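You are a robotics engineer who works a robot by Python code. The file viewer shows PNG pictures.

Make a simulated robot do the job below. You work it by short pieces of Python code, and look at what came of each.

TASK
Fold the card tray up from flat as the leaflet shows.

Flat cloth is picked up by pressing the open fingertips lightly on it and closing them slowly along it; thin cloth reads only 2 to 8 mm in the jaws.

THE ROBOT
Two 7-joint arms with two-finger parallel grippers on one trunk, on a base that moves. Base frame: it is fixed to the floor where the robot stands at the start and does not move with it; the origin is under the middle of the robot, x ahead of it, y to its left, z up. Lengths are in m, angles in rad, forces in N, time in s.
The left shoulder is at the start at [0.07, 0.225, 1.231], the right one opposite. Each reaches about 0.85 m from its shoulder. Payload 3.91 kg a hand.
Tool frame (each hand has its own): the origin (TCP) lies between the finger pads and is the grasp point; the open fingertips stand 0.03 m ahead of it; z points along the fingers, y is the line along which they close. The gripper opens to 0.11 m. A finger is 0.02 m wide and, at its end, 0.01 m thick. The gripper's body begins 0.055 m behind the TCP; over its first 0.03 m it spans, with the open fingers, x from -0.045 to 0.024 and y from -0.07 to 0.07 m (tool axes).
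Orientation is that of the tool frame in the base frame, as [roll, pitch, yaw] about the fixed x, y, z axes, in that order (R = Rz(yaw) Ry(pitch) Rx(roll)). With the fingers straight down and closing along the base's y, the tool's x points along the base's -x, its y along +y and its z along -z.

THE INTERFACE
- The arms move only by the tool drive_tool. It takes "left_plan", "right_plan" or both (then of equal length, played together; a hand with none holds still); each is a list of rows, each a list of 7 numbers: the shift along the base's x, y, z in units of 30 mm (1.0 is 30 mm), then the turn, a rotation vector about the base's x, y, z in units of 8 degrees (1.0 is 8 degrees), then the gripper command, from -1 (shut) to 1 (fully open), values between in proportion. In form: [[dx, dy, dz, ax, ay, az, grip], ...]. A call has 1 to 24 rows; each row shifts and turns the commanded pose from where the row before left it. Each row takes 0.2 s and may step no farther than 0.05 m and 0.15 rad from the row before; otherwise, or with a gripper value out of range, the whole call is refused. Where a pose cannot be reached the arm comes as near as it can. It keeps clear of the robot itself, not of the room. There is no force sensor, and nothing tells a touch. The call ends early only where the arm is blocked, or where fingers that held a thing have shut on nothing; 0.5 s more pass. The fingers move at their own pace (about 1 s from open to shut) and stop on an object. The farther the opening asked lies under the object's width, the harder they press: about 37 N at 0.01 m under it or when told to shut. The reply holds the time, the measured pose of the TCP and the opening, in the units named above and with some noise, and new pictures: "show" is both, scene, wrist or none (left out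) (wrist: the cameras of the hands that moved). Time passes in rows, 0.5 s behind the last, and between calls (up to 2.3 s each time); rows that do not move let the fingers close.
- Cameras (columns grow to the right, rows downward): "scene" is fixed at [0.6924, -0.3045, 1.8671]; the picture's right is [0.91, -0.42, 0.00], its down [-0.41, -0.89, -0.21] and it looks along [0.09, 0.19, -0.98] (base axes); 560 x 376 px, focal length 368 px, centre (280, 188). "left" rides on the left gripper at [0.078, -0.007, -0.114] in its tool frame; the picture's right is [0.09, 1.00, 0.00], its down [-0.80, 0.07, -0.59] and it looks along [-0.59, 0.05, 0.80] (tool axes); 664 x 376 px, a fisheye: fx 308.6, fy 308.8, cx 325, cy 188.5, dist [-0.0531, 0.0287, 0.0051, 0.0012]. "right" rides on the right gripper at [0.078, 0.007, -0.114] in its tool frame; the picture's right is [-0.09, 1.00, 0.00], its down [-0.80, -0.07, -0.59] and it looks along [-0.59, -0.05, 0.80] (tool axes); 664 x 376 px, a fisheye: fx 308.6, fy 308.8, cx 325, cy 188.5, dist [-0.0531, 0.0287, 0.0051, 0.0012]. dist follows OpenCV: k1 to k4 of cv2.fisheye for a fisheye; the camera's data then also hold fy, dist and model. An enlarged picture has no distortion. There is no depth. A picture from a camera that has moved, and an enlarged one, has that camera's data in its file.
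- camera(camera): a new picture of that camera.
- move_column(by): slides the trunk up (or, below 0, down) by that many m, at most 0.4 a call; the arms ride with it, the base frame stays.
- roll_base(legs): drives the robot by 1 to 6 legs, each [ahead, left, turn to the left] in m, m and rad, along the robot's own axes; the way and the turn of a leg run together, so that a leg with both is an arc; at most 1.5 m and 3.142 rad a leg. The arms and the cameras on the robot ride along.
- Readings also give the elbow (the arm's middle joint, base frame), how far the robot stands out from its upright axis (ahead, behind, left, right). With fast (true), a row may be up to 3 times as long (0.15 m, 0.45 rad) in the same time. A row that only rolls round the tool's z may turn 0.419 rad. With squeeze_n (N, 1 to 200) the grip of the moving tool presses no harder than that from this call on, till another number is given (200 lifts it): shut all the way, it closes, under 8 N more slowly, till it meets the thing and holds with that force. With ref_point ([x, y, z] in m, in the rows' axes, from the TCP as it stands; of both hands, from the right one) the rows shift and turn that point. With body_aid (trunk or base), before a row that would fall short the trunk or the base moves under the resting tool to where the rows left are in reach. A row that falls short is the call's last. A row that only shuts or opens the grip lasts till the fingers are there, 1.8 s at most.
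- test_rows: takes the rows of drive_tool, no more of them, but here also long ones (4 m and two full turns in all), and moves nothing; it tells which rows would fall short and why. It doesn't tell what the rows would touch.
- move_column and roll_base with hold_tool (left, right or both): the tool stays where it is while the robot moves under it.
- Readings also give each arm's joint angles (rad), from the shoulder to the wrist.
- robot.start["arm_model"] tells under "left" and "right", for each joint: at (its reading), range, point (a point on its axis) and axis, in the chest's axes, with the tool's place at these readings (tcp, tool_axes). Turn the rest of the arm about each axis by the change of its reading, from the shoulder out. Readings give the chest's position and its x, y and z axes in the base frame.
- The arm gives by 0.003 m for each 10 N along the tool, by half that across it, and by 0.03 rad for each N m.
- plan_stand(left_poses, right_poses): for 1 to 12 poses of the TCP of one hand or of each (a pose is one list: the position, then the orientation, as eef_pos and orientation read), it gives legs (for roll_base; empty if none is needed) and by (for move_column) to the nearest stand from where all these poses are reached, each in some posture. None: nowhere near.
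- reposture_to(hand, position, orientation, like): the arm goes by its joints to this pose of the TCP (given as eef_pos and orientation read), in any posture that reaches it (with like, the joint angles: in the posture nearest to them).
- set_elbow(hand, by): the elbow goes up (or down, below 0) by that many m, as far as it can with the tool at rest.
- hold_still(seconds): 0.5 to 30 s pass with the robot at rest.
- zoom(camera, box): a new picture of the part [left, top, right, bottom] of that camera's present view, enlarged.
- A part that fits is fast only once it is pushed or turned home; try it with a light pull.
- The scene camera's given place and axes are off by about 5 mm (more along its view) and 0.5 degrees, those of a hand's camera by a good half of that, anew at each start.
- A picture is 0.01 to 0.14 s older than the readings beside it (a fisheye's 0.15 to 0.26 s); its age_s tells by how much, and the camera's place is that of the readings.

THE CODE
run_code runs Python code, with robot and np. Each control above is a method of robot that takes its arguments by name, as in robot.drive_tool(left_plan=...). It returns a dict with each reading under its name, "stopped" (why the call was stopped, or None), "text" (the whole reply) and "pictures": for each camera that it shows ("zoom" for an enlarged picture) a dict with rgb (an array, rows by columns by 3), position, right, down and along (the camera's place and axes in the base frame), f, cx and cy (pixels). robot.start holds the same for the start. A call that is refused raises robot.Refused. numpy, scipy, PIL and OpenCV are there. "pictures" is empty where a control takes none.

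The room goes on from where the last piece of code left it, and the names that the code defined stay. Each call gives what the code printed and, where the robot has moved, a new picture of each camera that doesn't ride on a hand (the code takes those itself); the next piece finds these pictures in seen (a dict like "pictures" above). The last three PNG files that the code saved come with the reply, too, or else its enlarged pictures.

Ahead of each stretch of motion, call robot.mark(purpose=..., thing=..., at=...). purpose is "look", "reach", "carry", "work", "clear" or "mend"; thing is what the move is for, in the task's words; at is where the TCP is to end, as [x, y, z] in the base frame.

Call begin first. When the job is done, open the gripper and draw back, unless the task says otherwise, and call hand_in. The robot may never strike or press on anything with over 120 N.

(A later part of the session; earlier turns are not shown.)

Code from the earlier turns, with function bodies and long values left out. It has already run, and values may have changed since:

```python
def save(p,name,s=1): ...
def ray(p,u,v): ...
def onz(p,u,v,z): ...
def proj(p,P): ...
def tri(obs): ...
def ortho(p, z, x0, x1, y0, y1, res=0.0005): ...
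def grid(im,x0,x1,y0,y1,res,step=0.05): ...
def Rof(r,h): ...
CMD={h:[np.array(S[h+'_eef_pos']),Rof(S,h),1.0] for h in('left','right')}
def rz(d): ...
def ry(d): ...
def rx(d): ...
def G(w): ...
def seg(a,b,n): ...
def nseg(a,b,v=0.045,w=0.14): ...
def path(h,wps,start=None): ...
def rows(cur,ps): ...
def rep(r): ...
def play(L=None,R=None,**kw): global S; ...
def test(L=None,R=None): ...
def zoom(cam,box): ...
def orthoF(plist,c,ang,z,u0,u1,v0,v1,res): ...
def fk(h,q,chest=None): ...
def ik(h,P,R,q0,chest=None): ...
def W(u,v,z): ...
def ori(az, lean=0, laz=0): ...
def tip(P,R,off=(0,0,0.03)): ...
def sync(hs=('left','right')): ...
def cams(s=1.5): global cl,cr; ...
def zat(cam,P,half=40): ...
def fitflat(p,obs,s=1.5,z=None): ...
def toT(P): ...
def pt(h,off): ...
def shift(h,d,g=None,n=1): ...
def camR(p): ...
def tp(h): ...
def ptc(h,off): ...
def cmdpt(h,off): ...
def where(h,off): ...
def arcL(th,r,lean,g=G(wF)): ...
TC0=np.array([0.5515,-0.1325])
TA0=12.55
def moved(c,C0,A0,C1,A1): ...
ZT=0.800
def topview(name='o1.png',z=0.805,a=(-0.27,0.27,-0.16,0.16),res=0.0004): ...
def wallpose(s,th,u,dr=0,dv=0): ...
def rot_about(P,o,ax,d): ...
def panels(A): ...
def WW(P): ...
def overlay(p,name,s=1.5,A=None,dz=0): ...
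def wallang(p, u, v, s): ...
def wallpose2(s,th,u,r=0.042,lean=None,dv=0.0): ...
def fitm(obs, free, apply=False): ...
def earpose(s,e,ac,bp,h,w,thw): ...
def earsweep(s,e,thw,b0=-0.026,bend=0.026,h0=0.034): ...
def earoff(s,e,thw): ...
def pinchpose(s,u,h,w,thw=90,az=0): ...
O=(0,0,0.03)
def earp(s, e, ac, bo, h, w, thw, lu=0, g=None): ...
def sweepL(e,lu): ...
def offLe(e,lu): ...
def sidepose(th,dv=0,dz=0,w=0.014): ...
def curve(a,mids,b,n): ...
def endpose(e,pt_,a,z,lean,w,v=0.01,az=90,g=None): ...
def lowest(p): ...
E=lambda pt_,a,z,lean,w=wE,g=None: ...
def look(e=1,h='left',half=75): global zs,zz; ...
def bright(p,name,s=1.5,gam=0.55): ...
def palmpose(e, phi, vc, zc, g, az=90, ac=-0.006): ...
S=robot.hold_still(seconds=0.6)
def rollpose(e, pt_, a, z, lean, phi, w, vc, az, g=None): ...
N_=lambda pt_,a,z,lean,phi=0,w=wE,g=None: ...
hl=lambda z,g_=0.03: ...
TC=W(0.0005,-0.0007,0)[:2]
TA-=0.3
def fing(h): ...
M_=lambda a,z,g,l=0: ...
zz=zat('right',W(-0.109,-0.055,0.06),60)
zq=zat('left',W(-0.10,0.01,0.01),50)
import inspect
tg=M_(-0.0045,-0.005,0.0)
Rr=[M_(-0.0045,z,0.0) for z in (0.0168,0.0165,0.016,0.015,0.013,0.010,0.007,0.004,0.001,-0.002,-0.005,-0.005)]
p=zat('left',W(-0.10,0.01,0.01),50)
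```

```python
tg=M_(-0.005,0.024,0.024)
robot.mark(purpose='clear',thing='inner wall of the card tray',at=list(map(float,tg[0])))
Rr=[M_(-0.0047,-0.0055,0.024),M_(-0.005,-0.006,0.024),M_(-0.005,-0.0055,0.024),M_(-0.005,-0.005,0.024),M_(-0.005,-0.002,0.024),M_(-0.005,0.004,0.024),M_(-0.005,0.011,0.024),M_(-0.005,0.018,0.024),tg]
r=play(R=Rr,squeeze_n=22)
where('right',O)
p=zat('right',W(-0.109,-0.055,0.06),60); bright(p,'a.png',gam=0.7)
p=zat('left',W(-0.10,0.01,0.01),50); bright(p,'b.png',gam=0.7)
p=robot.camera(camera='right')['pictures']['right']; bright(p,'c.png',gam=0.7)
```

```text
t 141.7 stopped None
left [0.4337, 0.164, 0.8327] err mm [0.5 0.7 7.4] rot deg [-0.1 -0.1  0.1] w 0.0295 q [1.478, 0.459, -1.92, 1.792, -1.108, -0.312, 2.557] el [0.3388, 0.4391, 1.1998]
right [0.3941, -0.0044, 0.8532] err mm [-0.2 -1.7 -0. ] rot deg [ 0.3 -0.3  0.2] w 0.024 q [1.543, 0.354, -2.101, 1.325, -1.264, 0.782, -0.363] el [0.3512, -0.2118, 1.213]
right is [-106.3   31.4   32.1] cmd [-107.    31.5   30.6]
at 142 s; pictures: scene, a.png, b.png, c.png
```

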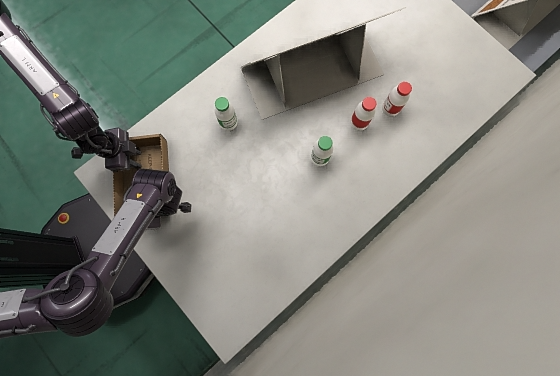

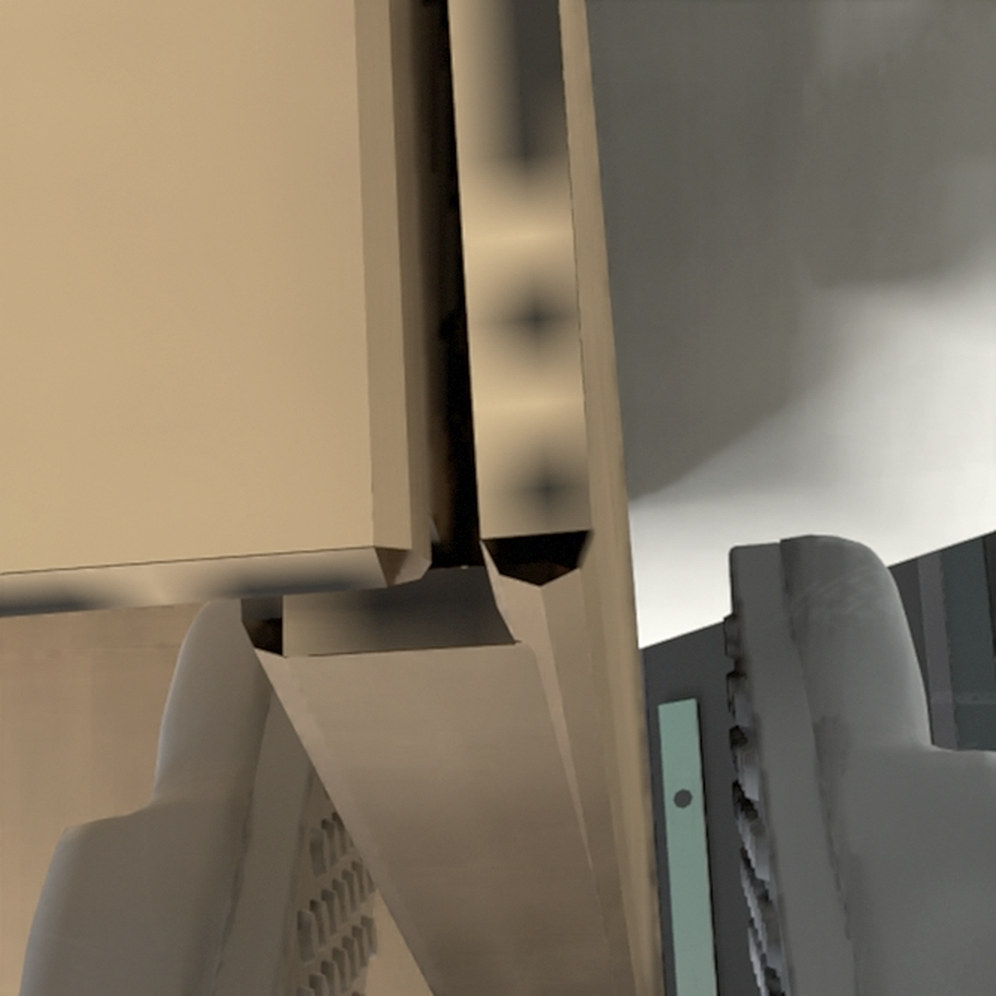

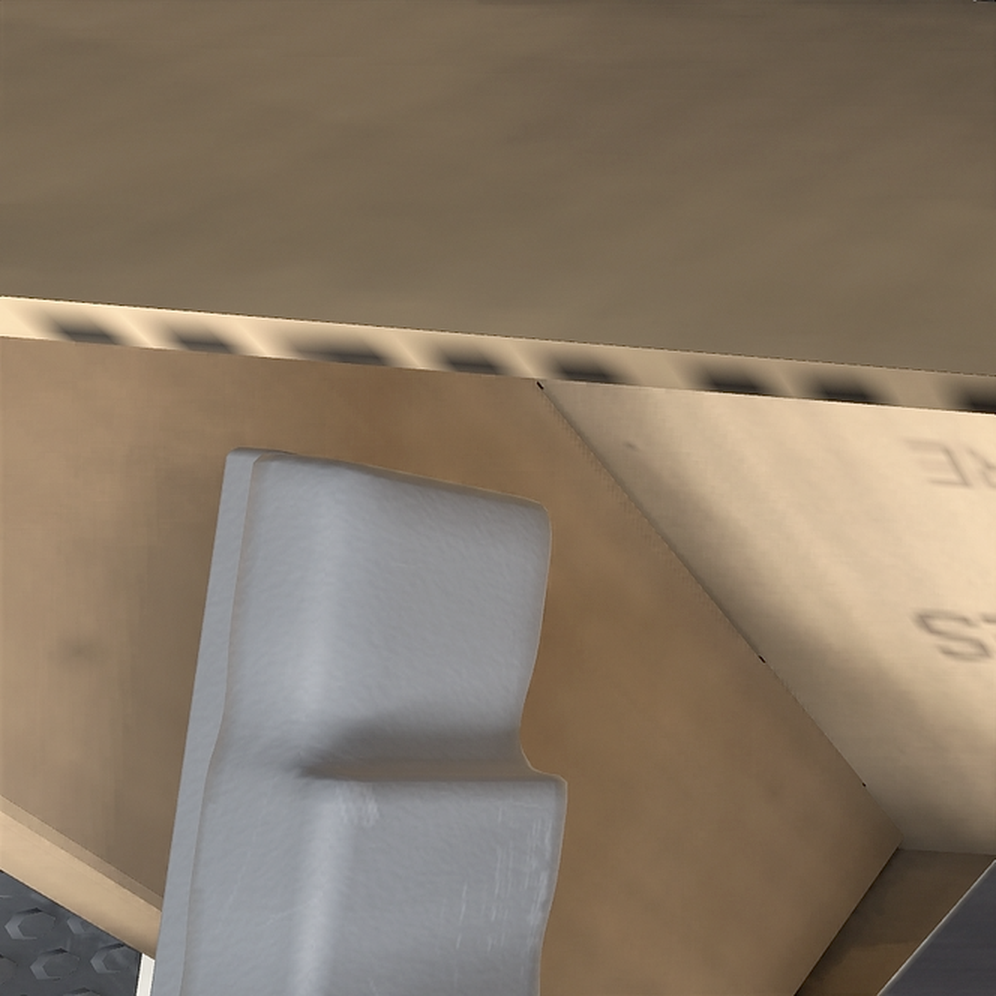

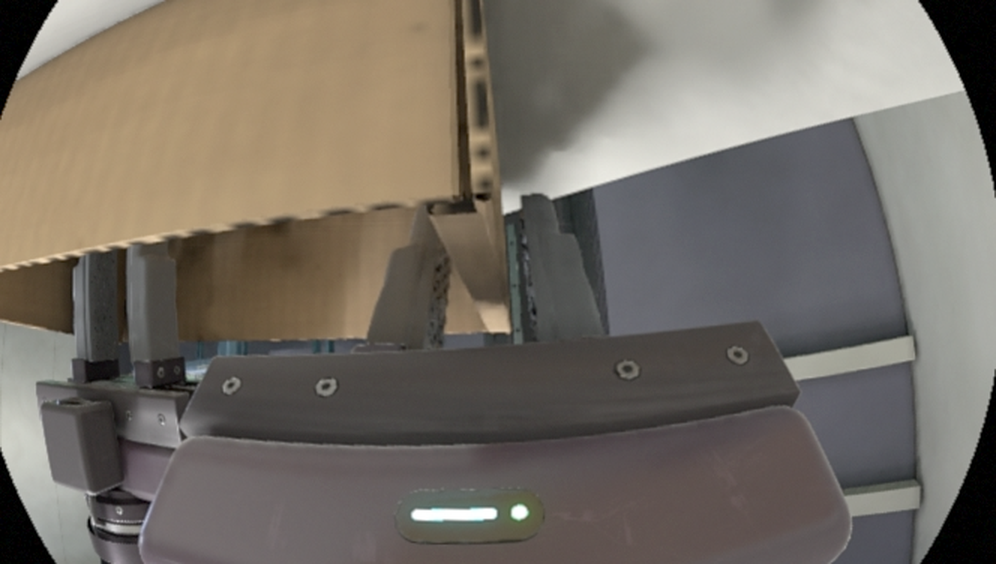

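```python
p0=robot.start['pictures']['scene']
save(p0,'a.png',2)
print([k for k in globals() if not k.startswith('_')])
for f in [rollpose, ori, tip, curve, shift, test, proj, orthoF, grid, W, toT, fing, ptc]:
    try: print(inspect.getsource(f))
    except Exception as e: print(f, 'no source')
print(TC,TA)
p=zat('scene',W(0,0,0),70); bright(p,'b.png',gam=0.7)
```

```text
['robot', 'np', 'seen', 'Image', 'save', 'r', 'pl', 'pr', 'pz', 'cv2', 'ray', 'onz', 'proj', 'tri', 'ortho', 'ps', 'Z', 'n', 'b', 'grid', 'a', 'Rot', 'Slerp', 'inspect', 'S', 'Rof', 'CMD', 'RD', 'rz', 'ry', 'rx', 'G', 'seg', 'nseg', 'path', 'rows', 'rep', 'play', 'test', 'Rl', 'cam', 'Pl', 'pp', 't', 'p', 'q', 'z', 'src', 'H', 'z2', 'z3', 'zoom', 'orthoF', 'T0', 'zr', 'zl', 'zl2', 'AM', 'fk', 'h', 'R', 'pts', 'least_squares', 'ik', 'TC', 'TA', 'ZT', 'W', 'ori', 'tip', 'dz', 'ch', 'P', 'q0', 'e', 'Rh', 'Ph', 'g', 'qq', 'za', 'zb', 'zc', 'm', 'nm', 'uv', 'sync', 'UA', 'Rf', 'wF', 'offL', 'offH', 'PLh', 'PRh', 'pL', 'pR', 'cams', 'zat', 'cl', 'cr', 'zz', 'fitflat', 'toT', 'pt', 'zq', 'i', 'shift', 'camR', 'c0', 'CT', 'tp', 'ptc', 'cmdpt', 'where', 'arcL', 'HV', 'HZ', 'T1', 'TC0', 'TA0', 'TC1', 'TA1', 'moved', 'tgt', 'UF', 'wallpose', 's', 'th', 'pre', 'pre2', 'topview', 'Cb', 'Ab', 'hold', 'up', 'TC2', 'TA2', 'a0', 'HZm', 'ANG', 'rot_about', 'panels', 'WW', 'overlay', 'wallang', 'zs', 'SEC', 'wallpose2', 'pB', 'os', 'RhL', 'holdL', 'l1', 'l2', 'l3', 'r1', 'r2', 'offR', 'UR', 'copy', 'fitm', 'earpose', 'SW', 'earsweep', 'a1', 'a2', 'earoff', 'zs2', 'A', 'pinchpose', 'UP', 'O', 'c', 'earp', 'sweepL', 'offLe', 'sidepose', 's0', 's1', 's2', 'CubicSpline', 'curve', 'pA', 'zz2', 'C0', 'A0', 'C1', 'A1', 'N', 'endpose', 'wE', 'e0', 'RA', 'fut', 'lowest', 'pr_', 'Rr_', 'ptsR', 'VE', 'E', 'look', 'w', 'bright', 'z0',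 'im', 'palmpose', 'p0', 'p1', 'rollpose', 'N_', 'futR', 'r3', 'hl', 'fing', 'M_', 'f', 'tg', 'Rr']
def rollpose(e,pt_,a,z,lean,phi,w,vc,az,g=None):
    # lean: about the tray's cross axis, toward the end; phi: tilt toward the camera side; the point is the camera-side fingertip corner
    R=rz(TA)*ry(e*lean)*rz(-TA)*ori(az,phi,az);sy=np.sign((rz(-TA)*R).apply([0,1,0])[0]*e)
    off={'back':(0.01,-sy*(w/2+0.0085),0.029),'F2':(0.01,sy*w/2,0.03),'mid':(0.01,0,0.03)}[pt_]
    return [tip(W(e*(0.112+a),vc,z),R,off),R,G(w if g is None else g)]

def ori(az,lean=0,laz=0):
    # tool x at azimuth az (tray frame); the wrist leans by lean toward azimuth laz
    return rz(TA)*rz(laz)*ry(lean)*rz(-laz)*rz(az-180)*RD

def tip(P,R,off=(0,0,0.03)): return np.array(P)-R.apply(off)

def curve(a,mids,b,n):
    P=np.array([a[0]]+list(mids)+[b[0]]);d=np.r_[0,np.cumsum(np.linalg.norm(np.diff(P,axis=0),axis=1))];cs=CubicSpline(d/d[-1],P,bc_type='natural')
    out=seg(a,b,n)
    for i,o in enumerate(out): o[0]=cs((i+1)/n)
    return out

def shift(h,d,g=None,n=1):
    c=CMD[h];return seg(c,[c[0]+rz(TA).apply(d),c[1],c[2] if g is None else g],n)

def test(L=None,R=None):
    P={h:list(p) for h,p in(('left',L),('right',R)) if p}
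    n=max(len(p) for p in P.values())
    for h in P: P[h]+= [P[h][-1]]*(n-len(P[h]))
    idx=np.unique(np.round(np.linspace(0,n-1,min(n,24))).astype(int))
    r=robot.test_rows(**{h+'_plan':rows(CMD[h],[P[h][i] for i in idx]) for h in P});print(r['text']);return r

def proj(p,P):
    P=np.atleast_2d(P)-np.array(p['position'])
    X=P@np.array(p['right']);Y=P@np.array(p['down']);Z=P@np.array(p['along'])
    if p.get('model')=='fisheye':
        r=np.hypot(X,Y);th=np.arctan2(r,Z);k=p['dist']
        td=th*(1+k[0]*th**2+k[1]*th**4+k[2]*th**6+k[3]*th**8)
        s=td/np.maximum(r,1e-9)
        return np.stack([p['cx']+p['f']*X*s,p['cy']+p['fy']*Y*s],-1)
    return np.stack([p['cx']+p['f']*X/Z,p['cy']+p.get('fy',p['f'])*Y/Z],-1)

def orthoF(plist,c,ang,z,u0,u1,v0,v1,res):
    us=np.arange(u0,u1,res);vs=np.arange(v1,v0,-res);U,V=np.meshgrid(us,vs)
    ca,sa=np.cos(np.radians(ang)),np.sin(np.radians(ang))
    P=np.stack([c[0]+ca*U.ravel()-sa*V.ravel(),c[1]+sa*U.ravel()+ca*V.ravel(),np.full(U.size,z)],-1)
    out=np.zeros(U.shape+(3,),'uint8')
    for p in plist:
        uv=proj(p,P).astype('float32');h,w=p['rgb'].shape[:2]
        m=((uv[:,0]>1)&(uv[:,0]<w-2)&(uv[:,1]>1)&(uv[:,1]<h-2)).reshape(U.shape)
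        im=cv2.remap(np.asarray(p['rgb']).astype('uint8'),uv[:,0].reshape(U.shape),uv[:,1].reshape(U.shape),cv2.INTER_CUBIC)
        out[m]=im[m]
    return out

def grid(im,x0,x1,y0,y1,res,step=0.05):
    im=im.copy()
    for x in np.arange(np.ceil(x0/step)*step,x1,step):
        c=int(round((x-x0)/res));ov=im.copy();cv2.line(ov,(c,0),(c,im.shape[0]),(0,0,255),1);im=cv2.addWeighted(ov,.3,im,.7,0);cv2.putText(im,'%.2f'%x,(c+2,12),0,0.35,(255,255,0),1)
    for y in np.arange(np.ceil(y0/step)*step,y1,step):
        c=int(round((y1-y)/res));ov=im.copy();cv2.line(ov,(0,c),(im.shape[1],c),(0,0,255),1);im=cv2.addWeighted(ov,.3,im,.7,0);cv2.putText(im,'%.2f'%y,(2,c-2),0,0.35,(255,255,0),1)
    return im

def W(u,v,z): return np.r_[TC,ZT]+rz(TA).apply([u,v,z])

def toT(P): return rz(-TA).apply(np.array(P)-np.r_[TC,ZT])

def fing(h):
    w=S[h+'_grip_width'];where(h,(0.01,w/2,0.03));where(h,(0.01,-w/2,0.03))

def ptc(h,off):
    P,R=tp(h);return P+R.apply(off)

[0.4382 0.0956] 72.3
at 142 s; pictures: a.png, b.png
```

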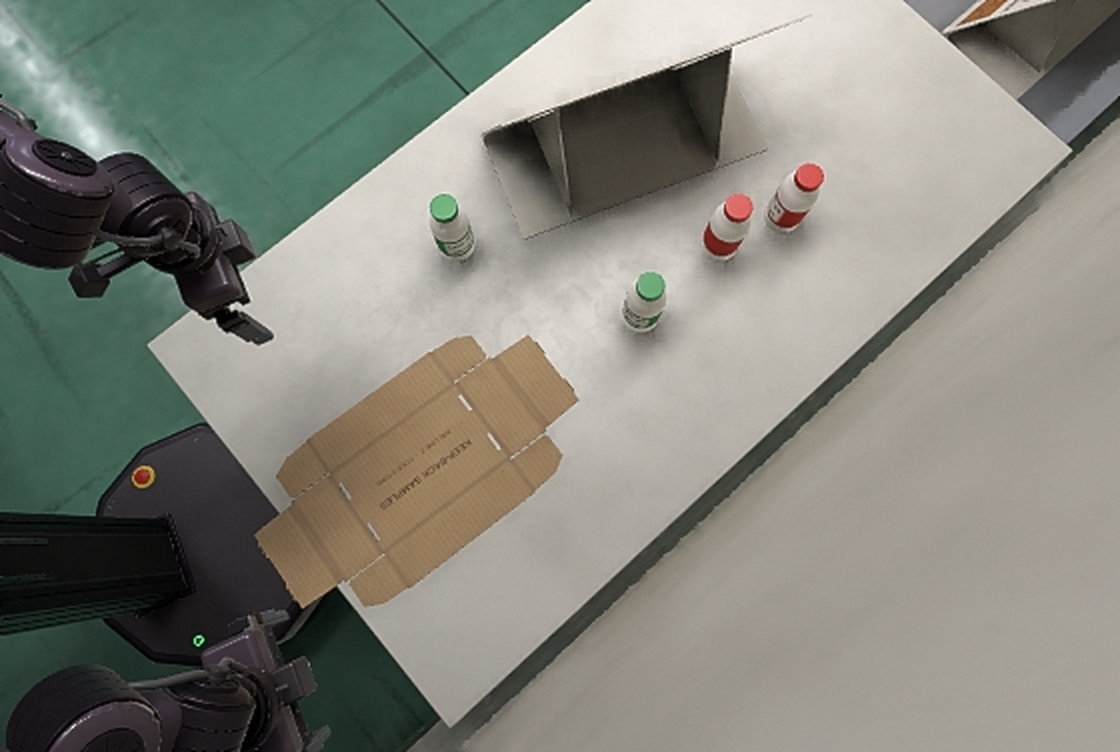

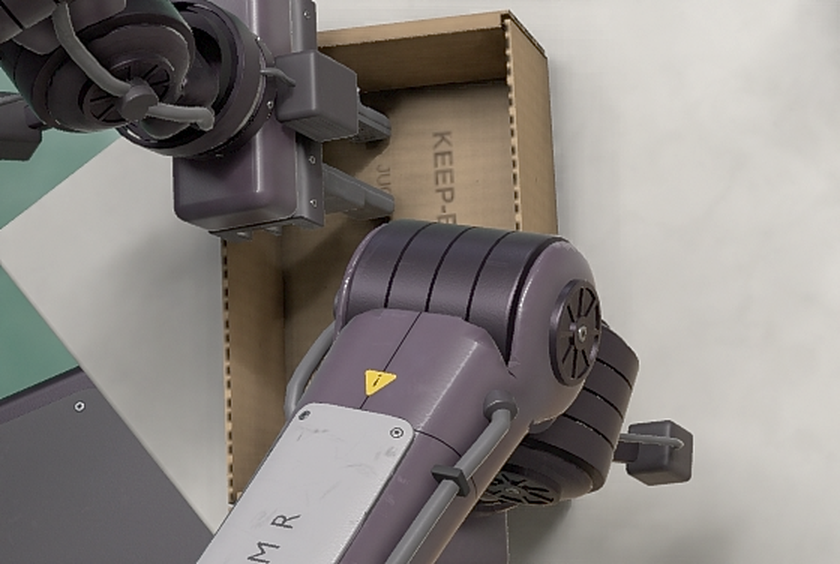

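```python
cs=np.array([[328,474],[455,384],[513,459],[386,554]])/2
Pc=np.array([onz(p0,*c_,0.802) if onz.__code__.co_argcount==4 else onz(p0,c_,0.802) for c_ in cs]);print(Pc)
C_start=Pc.mean(0)[:2];d=(Pc[1]-Pc[0]+Pc[2]-Pc[3]);A_start=np.degrees(np.arctan2(d[1],d[0]));print(C_start,A_start,TC0,TA0)
tb=np.array([[148,345],[450,726],[1072,151]])/2
Pt=np.array([onz(p0,*c_,0.80) if onz.__code__.co_argcount==4 else onz(p0,c_,0.80) for c_ in tb]);print(Pt)
ed=(Pt[0]-Pt[1])[:2];ed/=np.linalg.norm(ed);nn=np.array([ed[1],-ed[0]])
for u in(-0.115,0.115):
    for v in(-0.071,0.071): print(u,v,W(u,v,0).round(3),((W(u,v,0)-Pt[0])[:2]@nn).round(3))
```

```text
[[ 0.4253 -0.0864  0.802 ]
 [ 0.6433 -0.0417  0.802 ]
 [ 0.6758 -0.1789  0.802 ]
 [ 0.459  -0.2255  0.802 ]]
[ 0.5508 -0.1331] 11.866630911668517 [ 0.5515 -0.1325] 12.55
[[ 0.2495  0.2072  0.8   ]
 [ 0.4521 -0.4706  0.8   ]
 [ 1.6815 -0.1063  0.8   ]]
-0.115 -0.071 [ 0.471 -0.036  0.8  ] 0.143
-0.115 0.071 [0.336 0.008 0.8  ] 0.025
0.115 -0.071 [0.541 0.184 0.8  ] 0.272
0.115 0.071 [0.406 0.227 0.8  ] 0.155
at 142 s; pictures: none, as the robot has not moved
```

```python
Lend=[np.array([0.36,0.32,1.00]),CMD['left'][1],1.0]
cL=CMD['left']
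Lup=seg(cL,[cL[0]+np.array([0,0,0.02]),cL[1],cL[2]],2)+seg([cL[0]+np.array([0,0,0.02]),cL[1],cL[2]],[cL[0]+np.array([0,0,0.095]),cL[1],cL[2]],3)
Lup+=curve(Lup[-1],[cL[0]+np.array([-0.012,0.025,0.135])],Lend,6)
gp=M_(-0.0047,0.024,0.0)
Rg=[gp]*len(Lup)
test(L=Lup,R=Rg)
# carry
TCa,TAa=TC.copy(),TA
gT=toT(gp[0]);gR=rz(-TA)*gp[1]
Pend=np.r_[TC0,ZT]+rz(TA0).apply(gT)
n=14;Rc=[]
for i in range(1,n+1):
    t=i/n;s_=0.35*t+0.65*(3*t*t-2*t**3)
    Rc.append([gp[0]+(Pend-gp[0])*s_+np.array([0,0,0.002*np.sin(np.pi*t)]),rz(TAa+(TA0-TAa)*s_)*gR,-1.0])
test(R=Rc)
q=np.array(S['right_joint angles'])
for pz_ in Rc[1::2]:
    q,er=ik('right',pz_[0],pz_[1],q);P_,M__,pts_=fk('right',q)
    print(q.round(2),round(er,2),'wall margin',(0.62-(pts_[:,:2]@np.array([0.284,-0.959])).max()).round(3),pts_[3].round(2),pts_[5].round(2))
print(Pend)
```

```text
every row is in reach
every row is in reach
[ 1.58  0.39 -2.17  1.34 -1.17  0.84 -0.27] 0.0 wall margin 0.308 [ 0.35 -0.22  1.22] [ 0.51 -0.06  1.  ]
[ 1.56  0.51 -2.13  1.37 -1.14  0.81 -0.18] 0.0 wall margin 0.28 [ 0.33 -0.26  1.22] [ 0.51 -0.1   1.  ]
[ 1.53  0.65 -2.06  1.41 -1.11  0.76 -0.09] 0.0 wall margin 0.251 [ 0.31 -0.29  1.21] [ 0.51 -0.14  1.  ]
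[ 1.48  0.79 -1.98  1.44 -1.08  0.72  0.02] 0.0 wall margin 0.227 [ 0.28 -0.33  1.2 ] [ 0.5  -0.19  1.  ]
[ 1.42  0.91 -1.9   1.46 -1.04  0.67  0.12] 0.0 wall margin 0.21 [ 0.26 -0.35  1.2 ] [ 0.49 -0.22  1.  ]
[ 1.37  1.01 -1.82  1.48 -1.01  0.63  0.2 ] 0.0 wall margin 0.2 [ 0.24 -0.37  1.19] [ 0.48 -0.25  1.  ]
[ 1.32  1.05 -1.77  1.49 -0.98  0.61  0.26] 0.0 wall margin 0.196 [ 0.22 -0.38  1.19] [ 0.47 -0.27  1.  ]
[ 0.4442 -0.1442  0.8532]
at 142 s; pictures: scene
```

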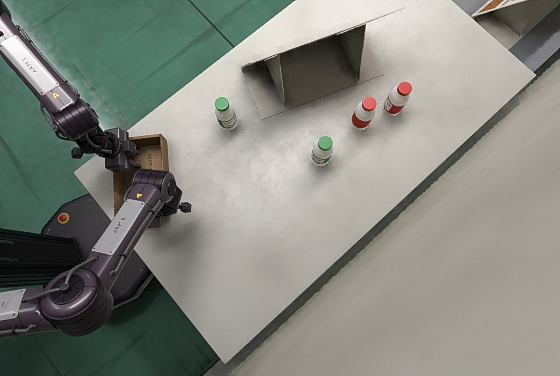

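```python
robot.mark(purpose='clear',thing='card tray',at=list(map(float,Lend[0])))
for i in range(5,len(Lup)): Lup[i][2]=G(0.03) if i<6 else 1.0
r=play(L=Lup,R=Rg,squeeze_n=8)
where('right',O)
p=zat('right',W(-0.109,-0.055,0.06),60); bright(p,'a.png',gam=0.7)
p=zat('scene',W(0,0,0),70); bright(p,'b.png',gam=0.7)
p=robot.camera(camera='left')['pictures']['left']; bright(p,'c.png',gam=0.7)
```

```text
t 145.2 stopped None
left [0.3593, 0.3207, 1.0027] err mm [-0.7  0.7  2.7] rot deg [-0.1 -0.1  0.1] w 0.1099 q [2.063, 1.162, -1.965, 2.412, -1.36, 0.028, 2.496] el [0.1873, 0.5931, 1.2881]
right [0.3939, -0.0044, 0.8525] err mm [-0.4 -1.4 -0.7] rot deg [ 0.5 -0.   0.1] w 0.0095 q [1.557, 0.354, -2.128, 1.34, -1.236, 0.799, -0.349] el [0.3528, -0.2143, 1.2154]
right is [-108.    32.3   31. ] cmd [-107.3   31.5   30.6]
at 145 s; pictures: scene, a.png, b.png, c.png
```

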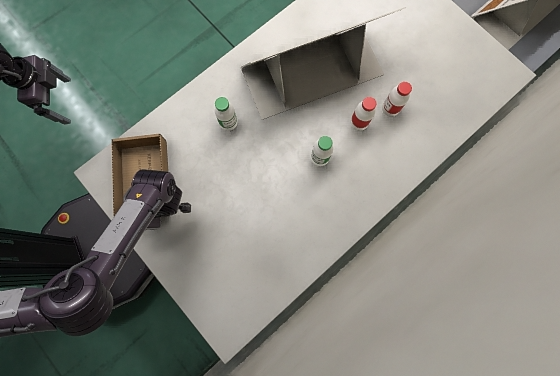

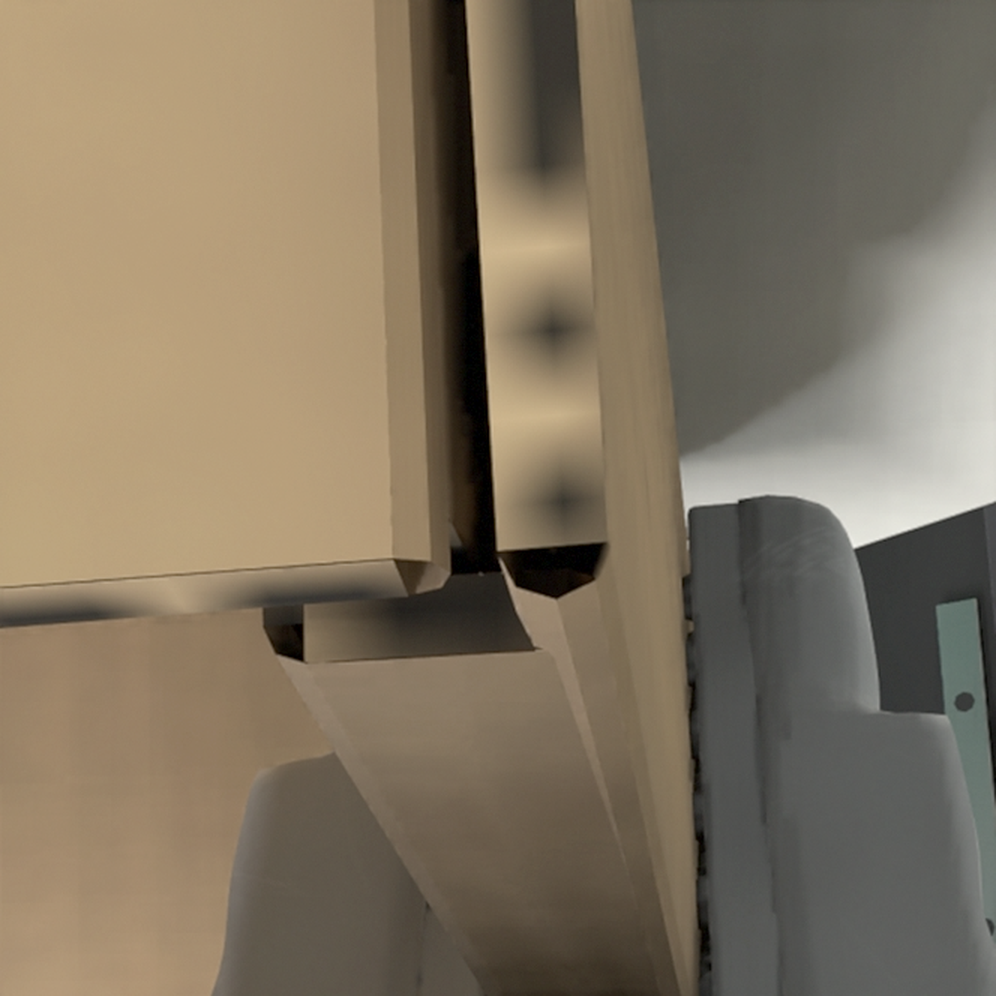

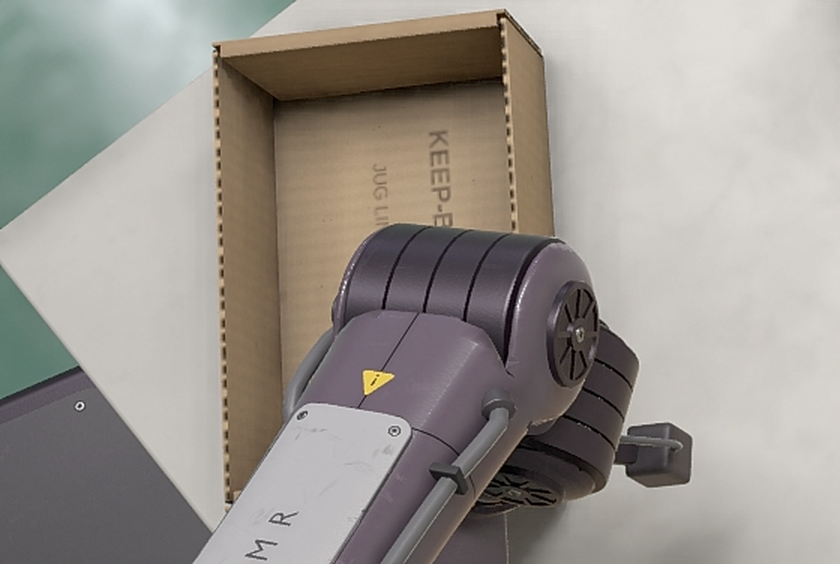

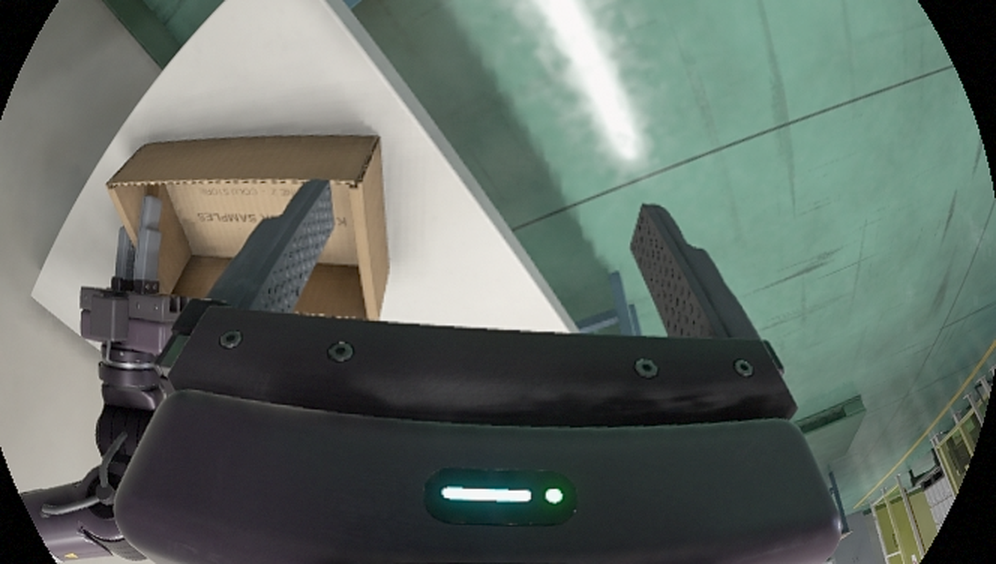

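```python
robot.mark(purpose='carry',thing='card tray',at=list(map(float,Pend)))
r=play(R=Rc)
TC=np.array(TC0).copy();TA=TA0
where('right',O)
p=zat('right',W(-0.109,-0.055,0.06),60); bright(p,'a.png',gam=0.7)
p=zat('scene',W(0,0,0),70); bright(p,'b.png',gam=0.7)
```

```text
t 148.4 stopped None
left [0.3614, 0.3209, 1.0017] err mm [1.4 0.9 1.7] rot deg [-0.1  0.   0.2] w 0.1099 q [2.061, 1.161, -1.967, 2.409, -1.358, 0.026, 2.494] el [0.1873, 0.5931, 1.2881]
right [0.4442, -0.1472, 0.8535] err mm [ 0.  -3.   0.3] rot deg [-0.  -0.3 -0. ] w 0.0095 q [1.354, 1.077, -1.81, 1.522, -0.956, 0.611, 0.265] el [0.2192, -0.3799, 1.1913]
right is [-107.7   28.4   29. ] cmd [-107.3   31.5   30.6]
at 148 s; pictures: scene, a.png, b.png
```

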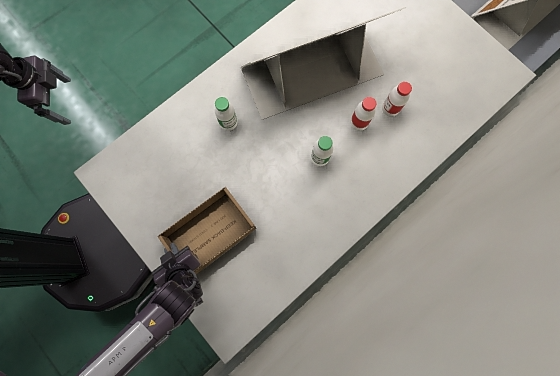

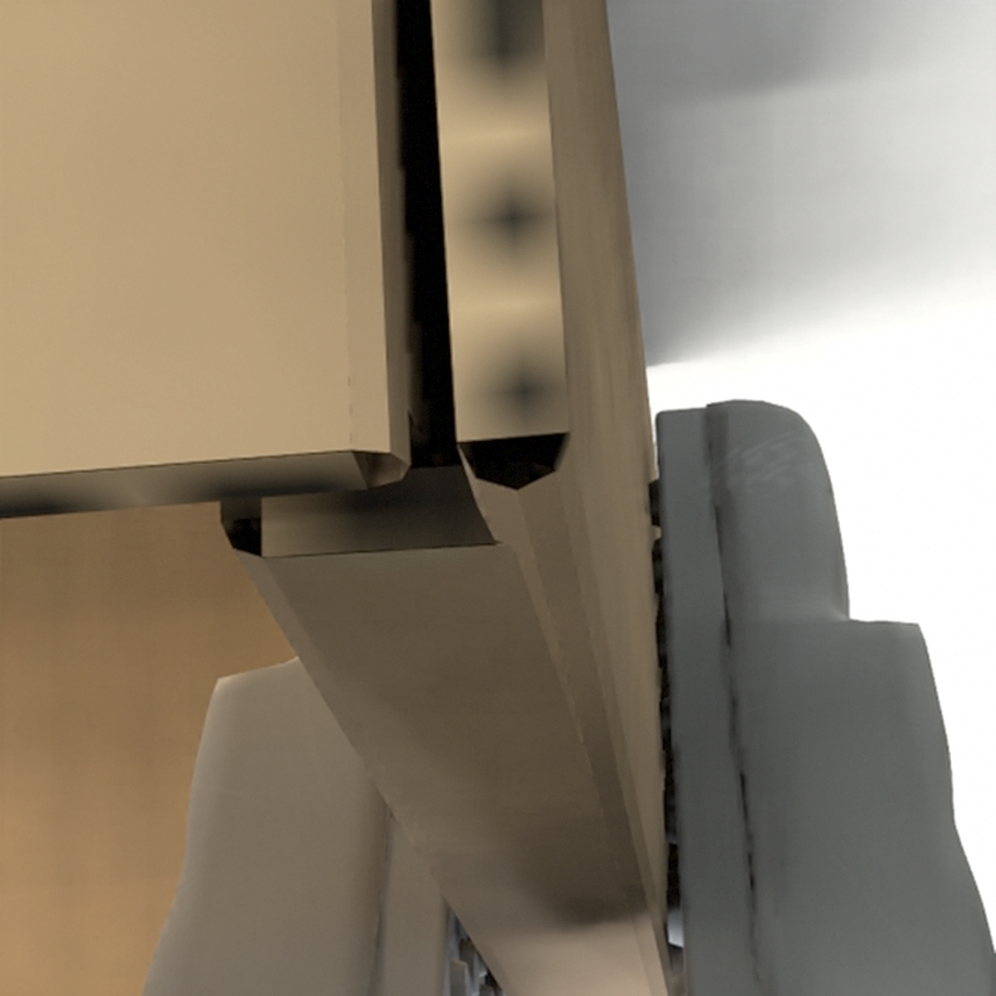

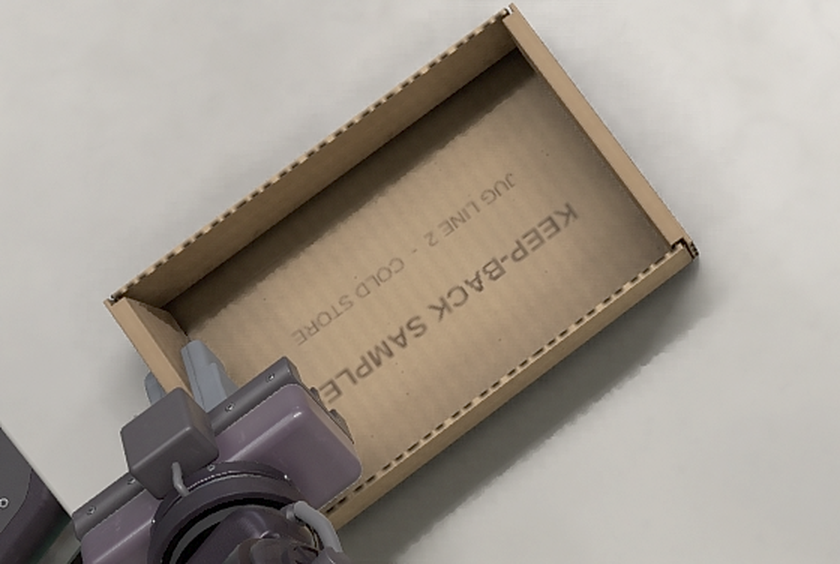

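```python
cR=CMD['right']
Rend=[np.array([0.35,-0.20,1.02]),cR[1],1.0]
Rw=[[cR[0],cR[1],G(0.035)]]
Rw+=[[cR[0]+np.array([0,0,dz_]),cR[1],1.0] for dz_ in (0.015,0.04,0.07)]
Rw+=curve(Rw[-1],[cR[0]+np.array([-0.018,-0.01,0.11])],Rend,5)
q=np.array(S['right_joint angles'])
for pz_ in Rw[2::2]:
    q,er=ik('right',pz_[0],pz_[1],q);P_,M__,pts_=fk('right',q)
    mg=0.62-(pts_[:,:2]@np.array([0.284,-0.959])).max();print(round(er,2),mg.round(3))
assert mg>0.14
robot.mark(purpose='clear',thing='card tray',at=list(map(float,Rend[0])))
r=play(R=Rw,squeeze_n=200)
p=zat('scene',W(0,0,0.02),72); bright(p,'a.png',gam=0.7)
p=zat('scene',W(-0.10,0,0.01),46); bright(p,'b.png',s=2,gam=0.6)
p=zat('right',W(0.10,0,0.01),45); bright(p,'c.png',gam=0.6)
```

```text
0.0 0.192
0.0 0.186
0.0 0.183
0.01 0.188
t 151.2 stopped None
left [0.3607, 0.3217, 1.0019] err mm [0.7 1.7 1.9] rot deg [-0.1  0.   0.2] w 0.1099 q [2.056, 1.157, -1.969, 2.403, -1.354, 0.023, 2.491] el [0.1895, 0.5949, 1.2894]
right [0.3494, -0.2005, 1.0184] err mm [-0.6 -0.5 -1.6] rot deg [-0.  -0.2  0. ] w 0.1097 q [1.656, 1.546, -1.641, 1.965, -1.407, 0.703, 0.264] el [0.0938, -0.4272, 1.2339]
at 151 s; pictures: scene, a.png, b.png, c.png
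```

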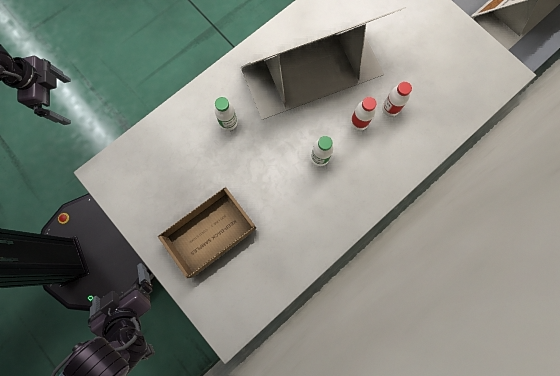

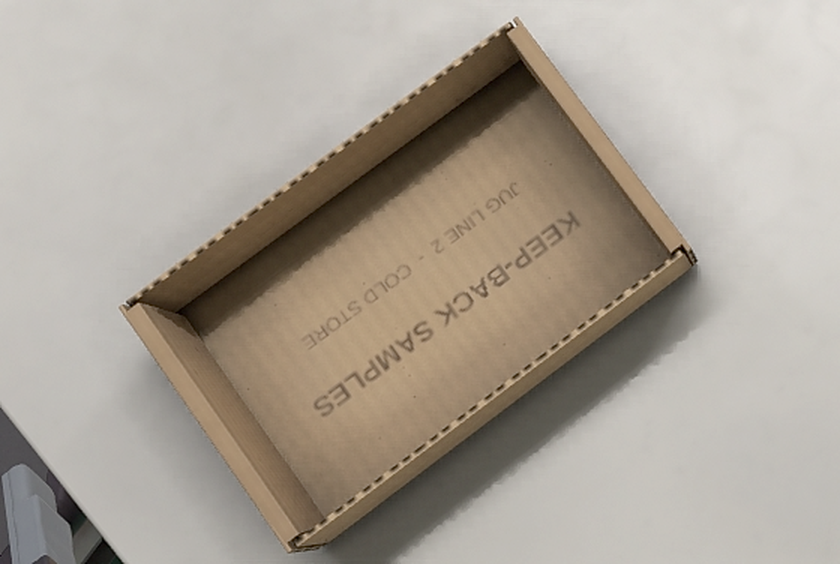

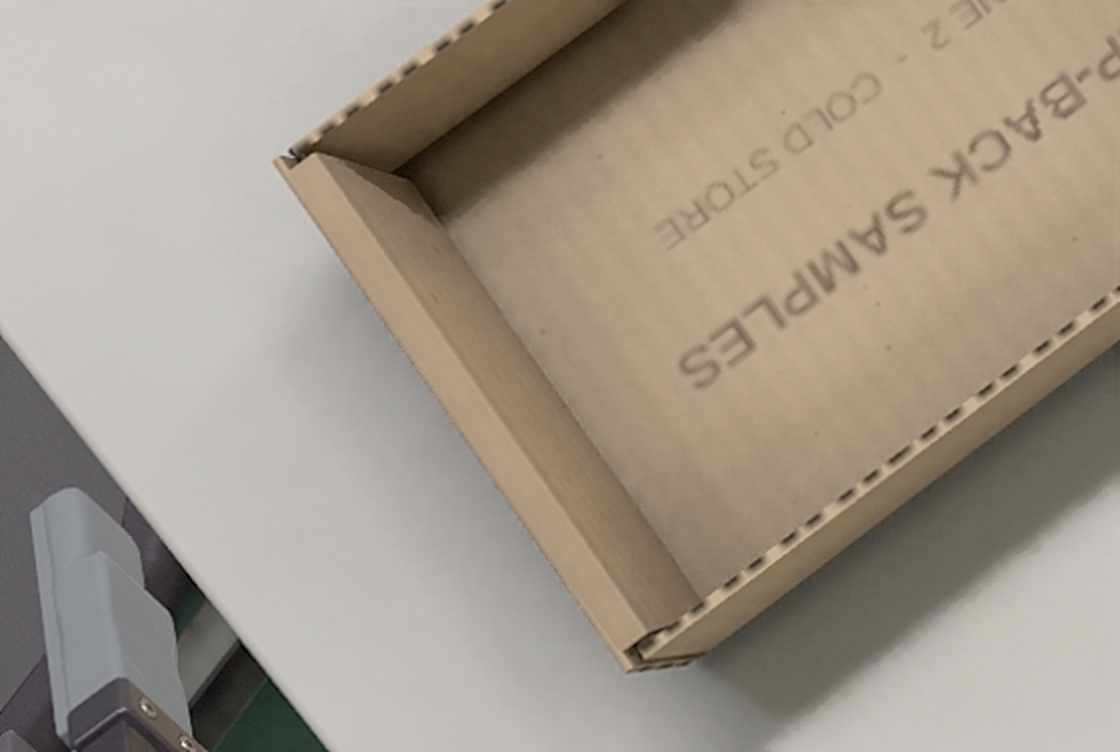

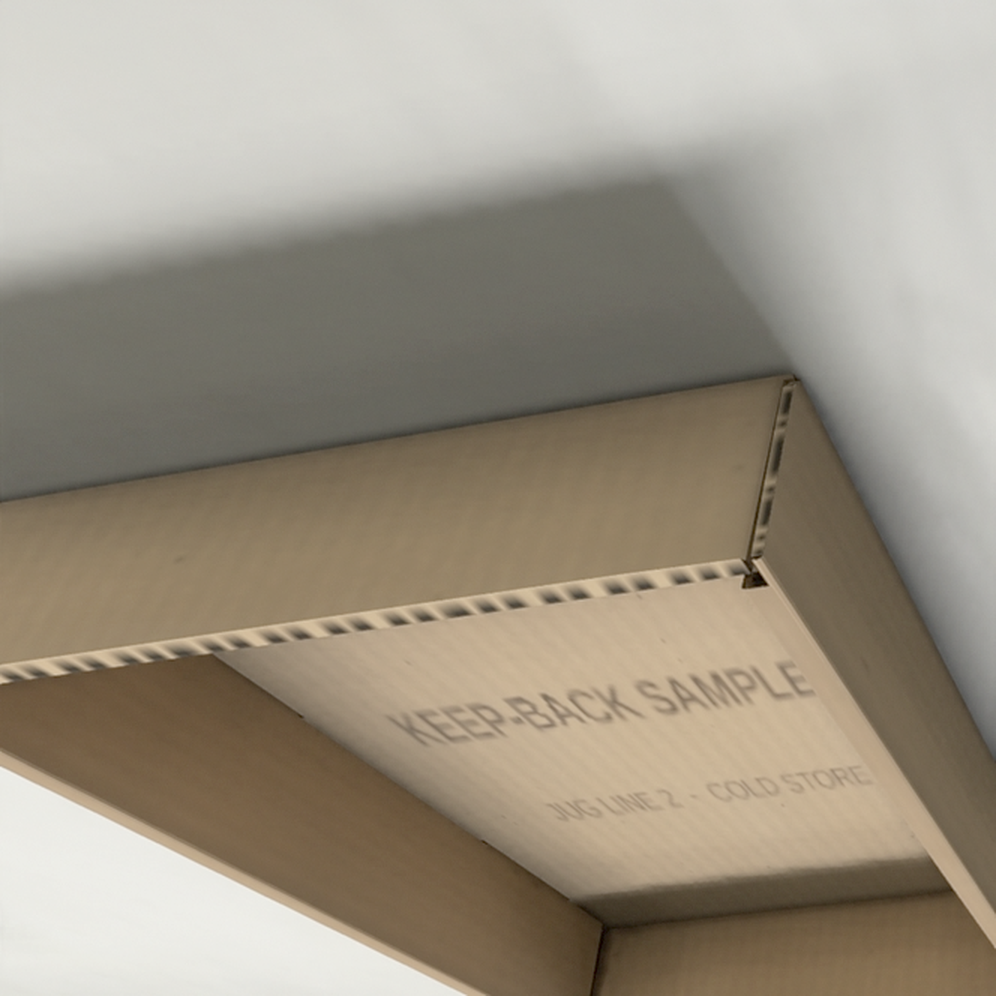

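```python
p=zat('scene',W(0,0,0.02),72)
def tT(u,v,z): return (toT(onz(p,u/1.5,v/1.5,ZT+z))*1000).round(1)
print('left wall top',tT(135,299,0.064),tT(508,26,0.064))
print('right wall top',tT(303,537,0.064),tT(678,253,0.064))
print('left wall foot (inside)',tT(178,311,0.003),tT(521,61,0.003))
print('near wall top outer',tT(121,307,0.066),tT(290,552,0.066))
print('far wall top outer',tT(518,17,0.066),tT(692,247,0.066))
pn=robot.camera(camera='scene')['pictures']['scene']
a_=np.asarray(p0['rgb']).astype(float);b_=np.asarray(pn['rgb']).astype(float)
save({'rgb':np.clip(np.abs(a_-b_)*3,0,255)},'a.png',2)
pl_=zat('left',W(0,0,0.03),50); bright(pl_,'b.png',gam=0.7)
pr2=zat('right',W(-0.02,0,0.03),90); bright(pr2,'c.png',gam=0.7)
```

```text
left wall top [-105.9   67.7   64. ] [107.7  67.9  64. ]
right wall top [-104.9  -68.8   64. ] [107.6 -68.8  64. ]
left wall foot (inside) [-104.9   66.1    3. ] [102.8  65.4   3. ]
near wall top outer [-112.7   68.1   66. ] [-112.9  -71.    66. ]
far wall top outer [114.  68.  66.] [114.4 -70.7  66. ]
at 151 s; pictures: a.png, b.png, c.png
```

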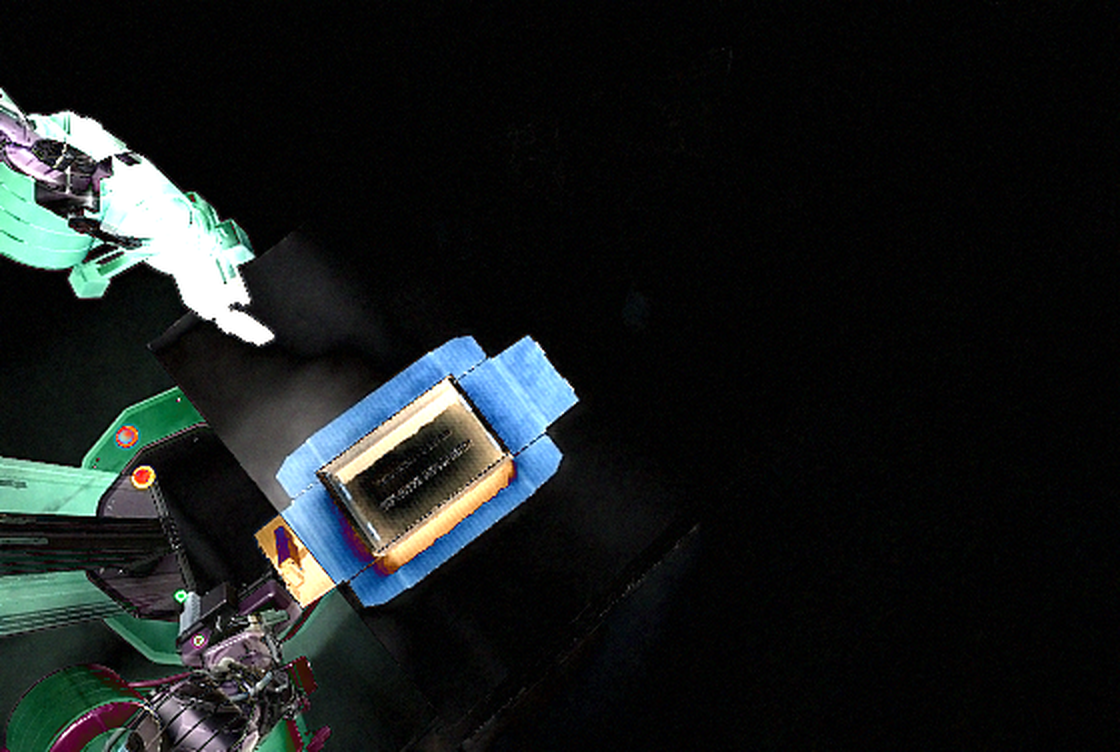

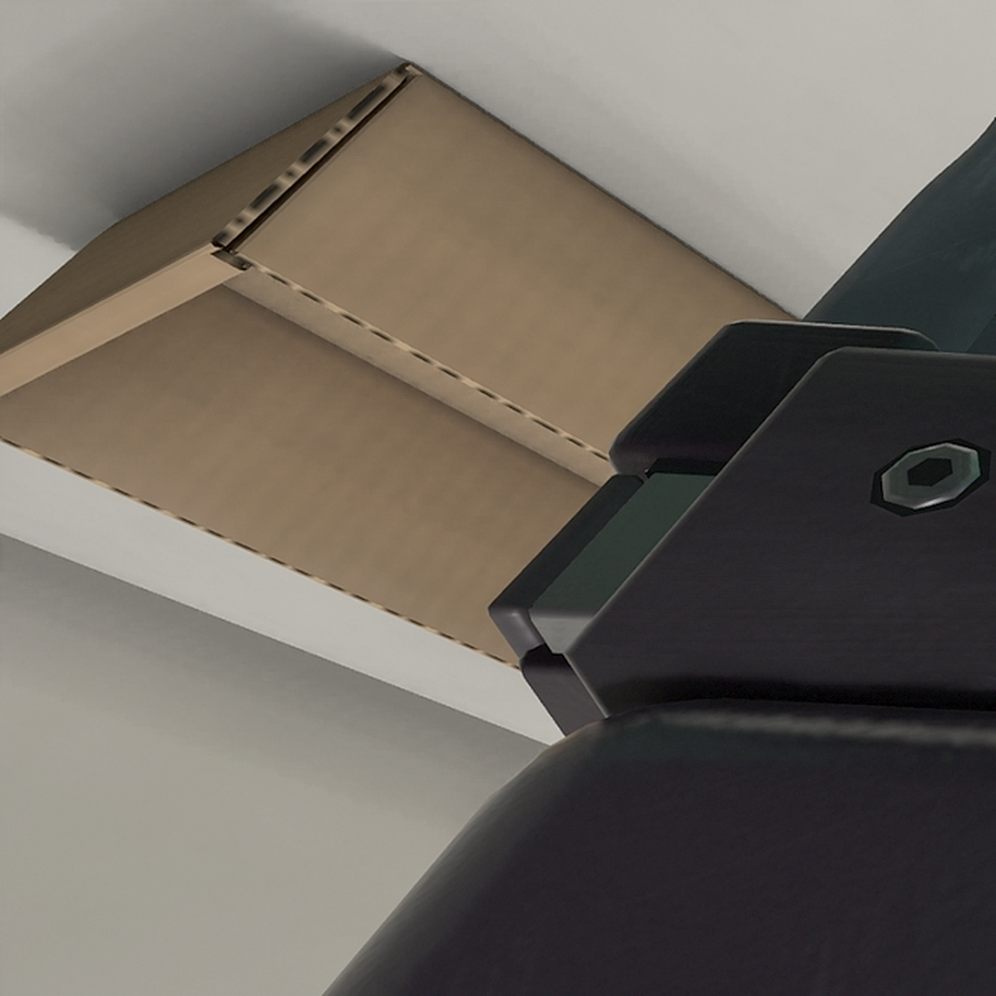

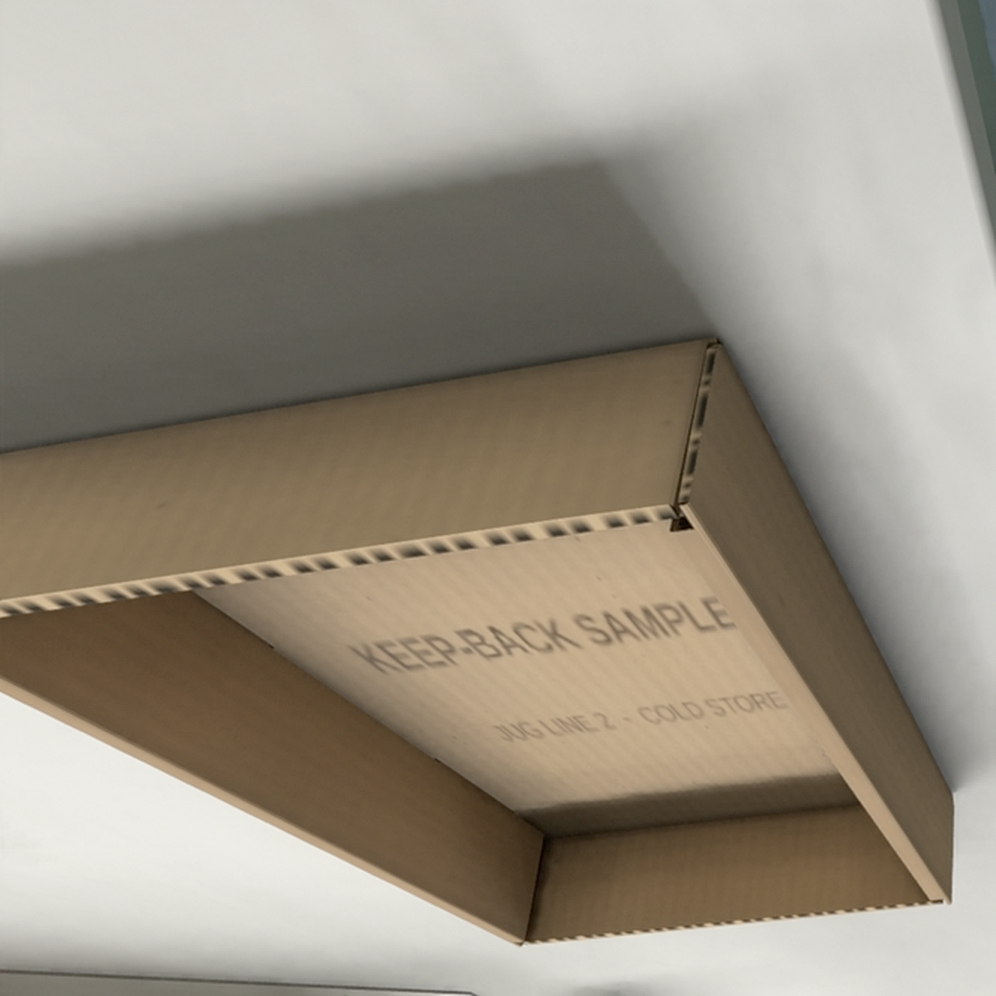

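Request:
hand_in()

```text
Handed in.
```

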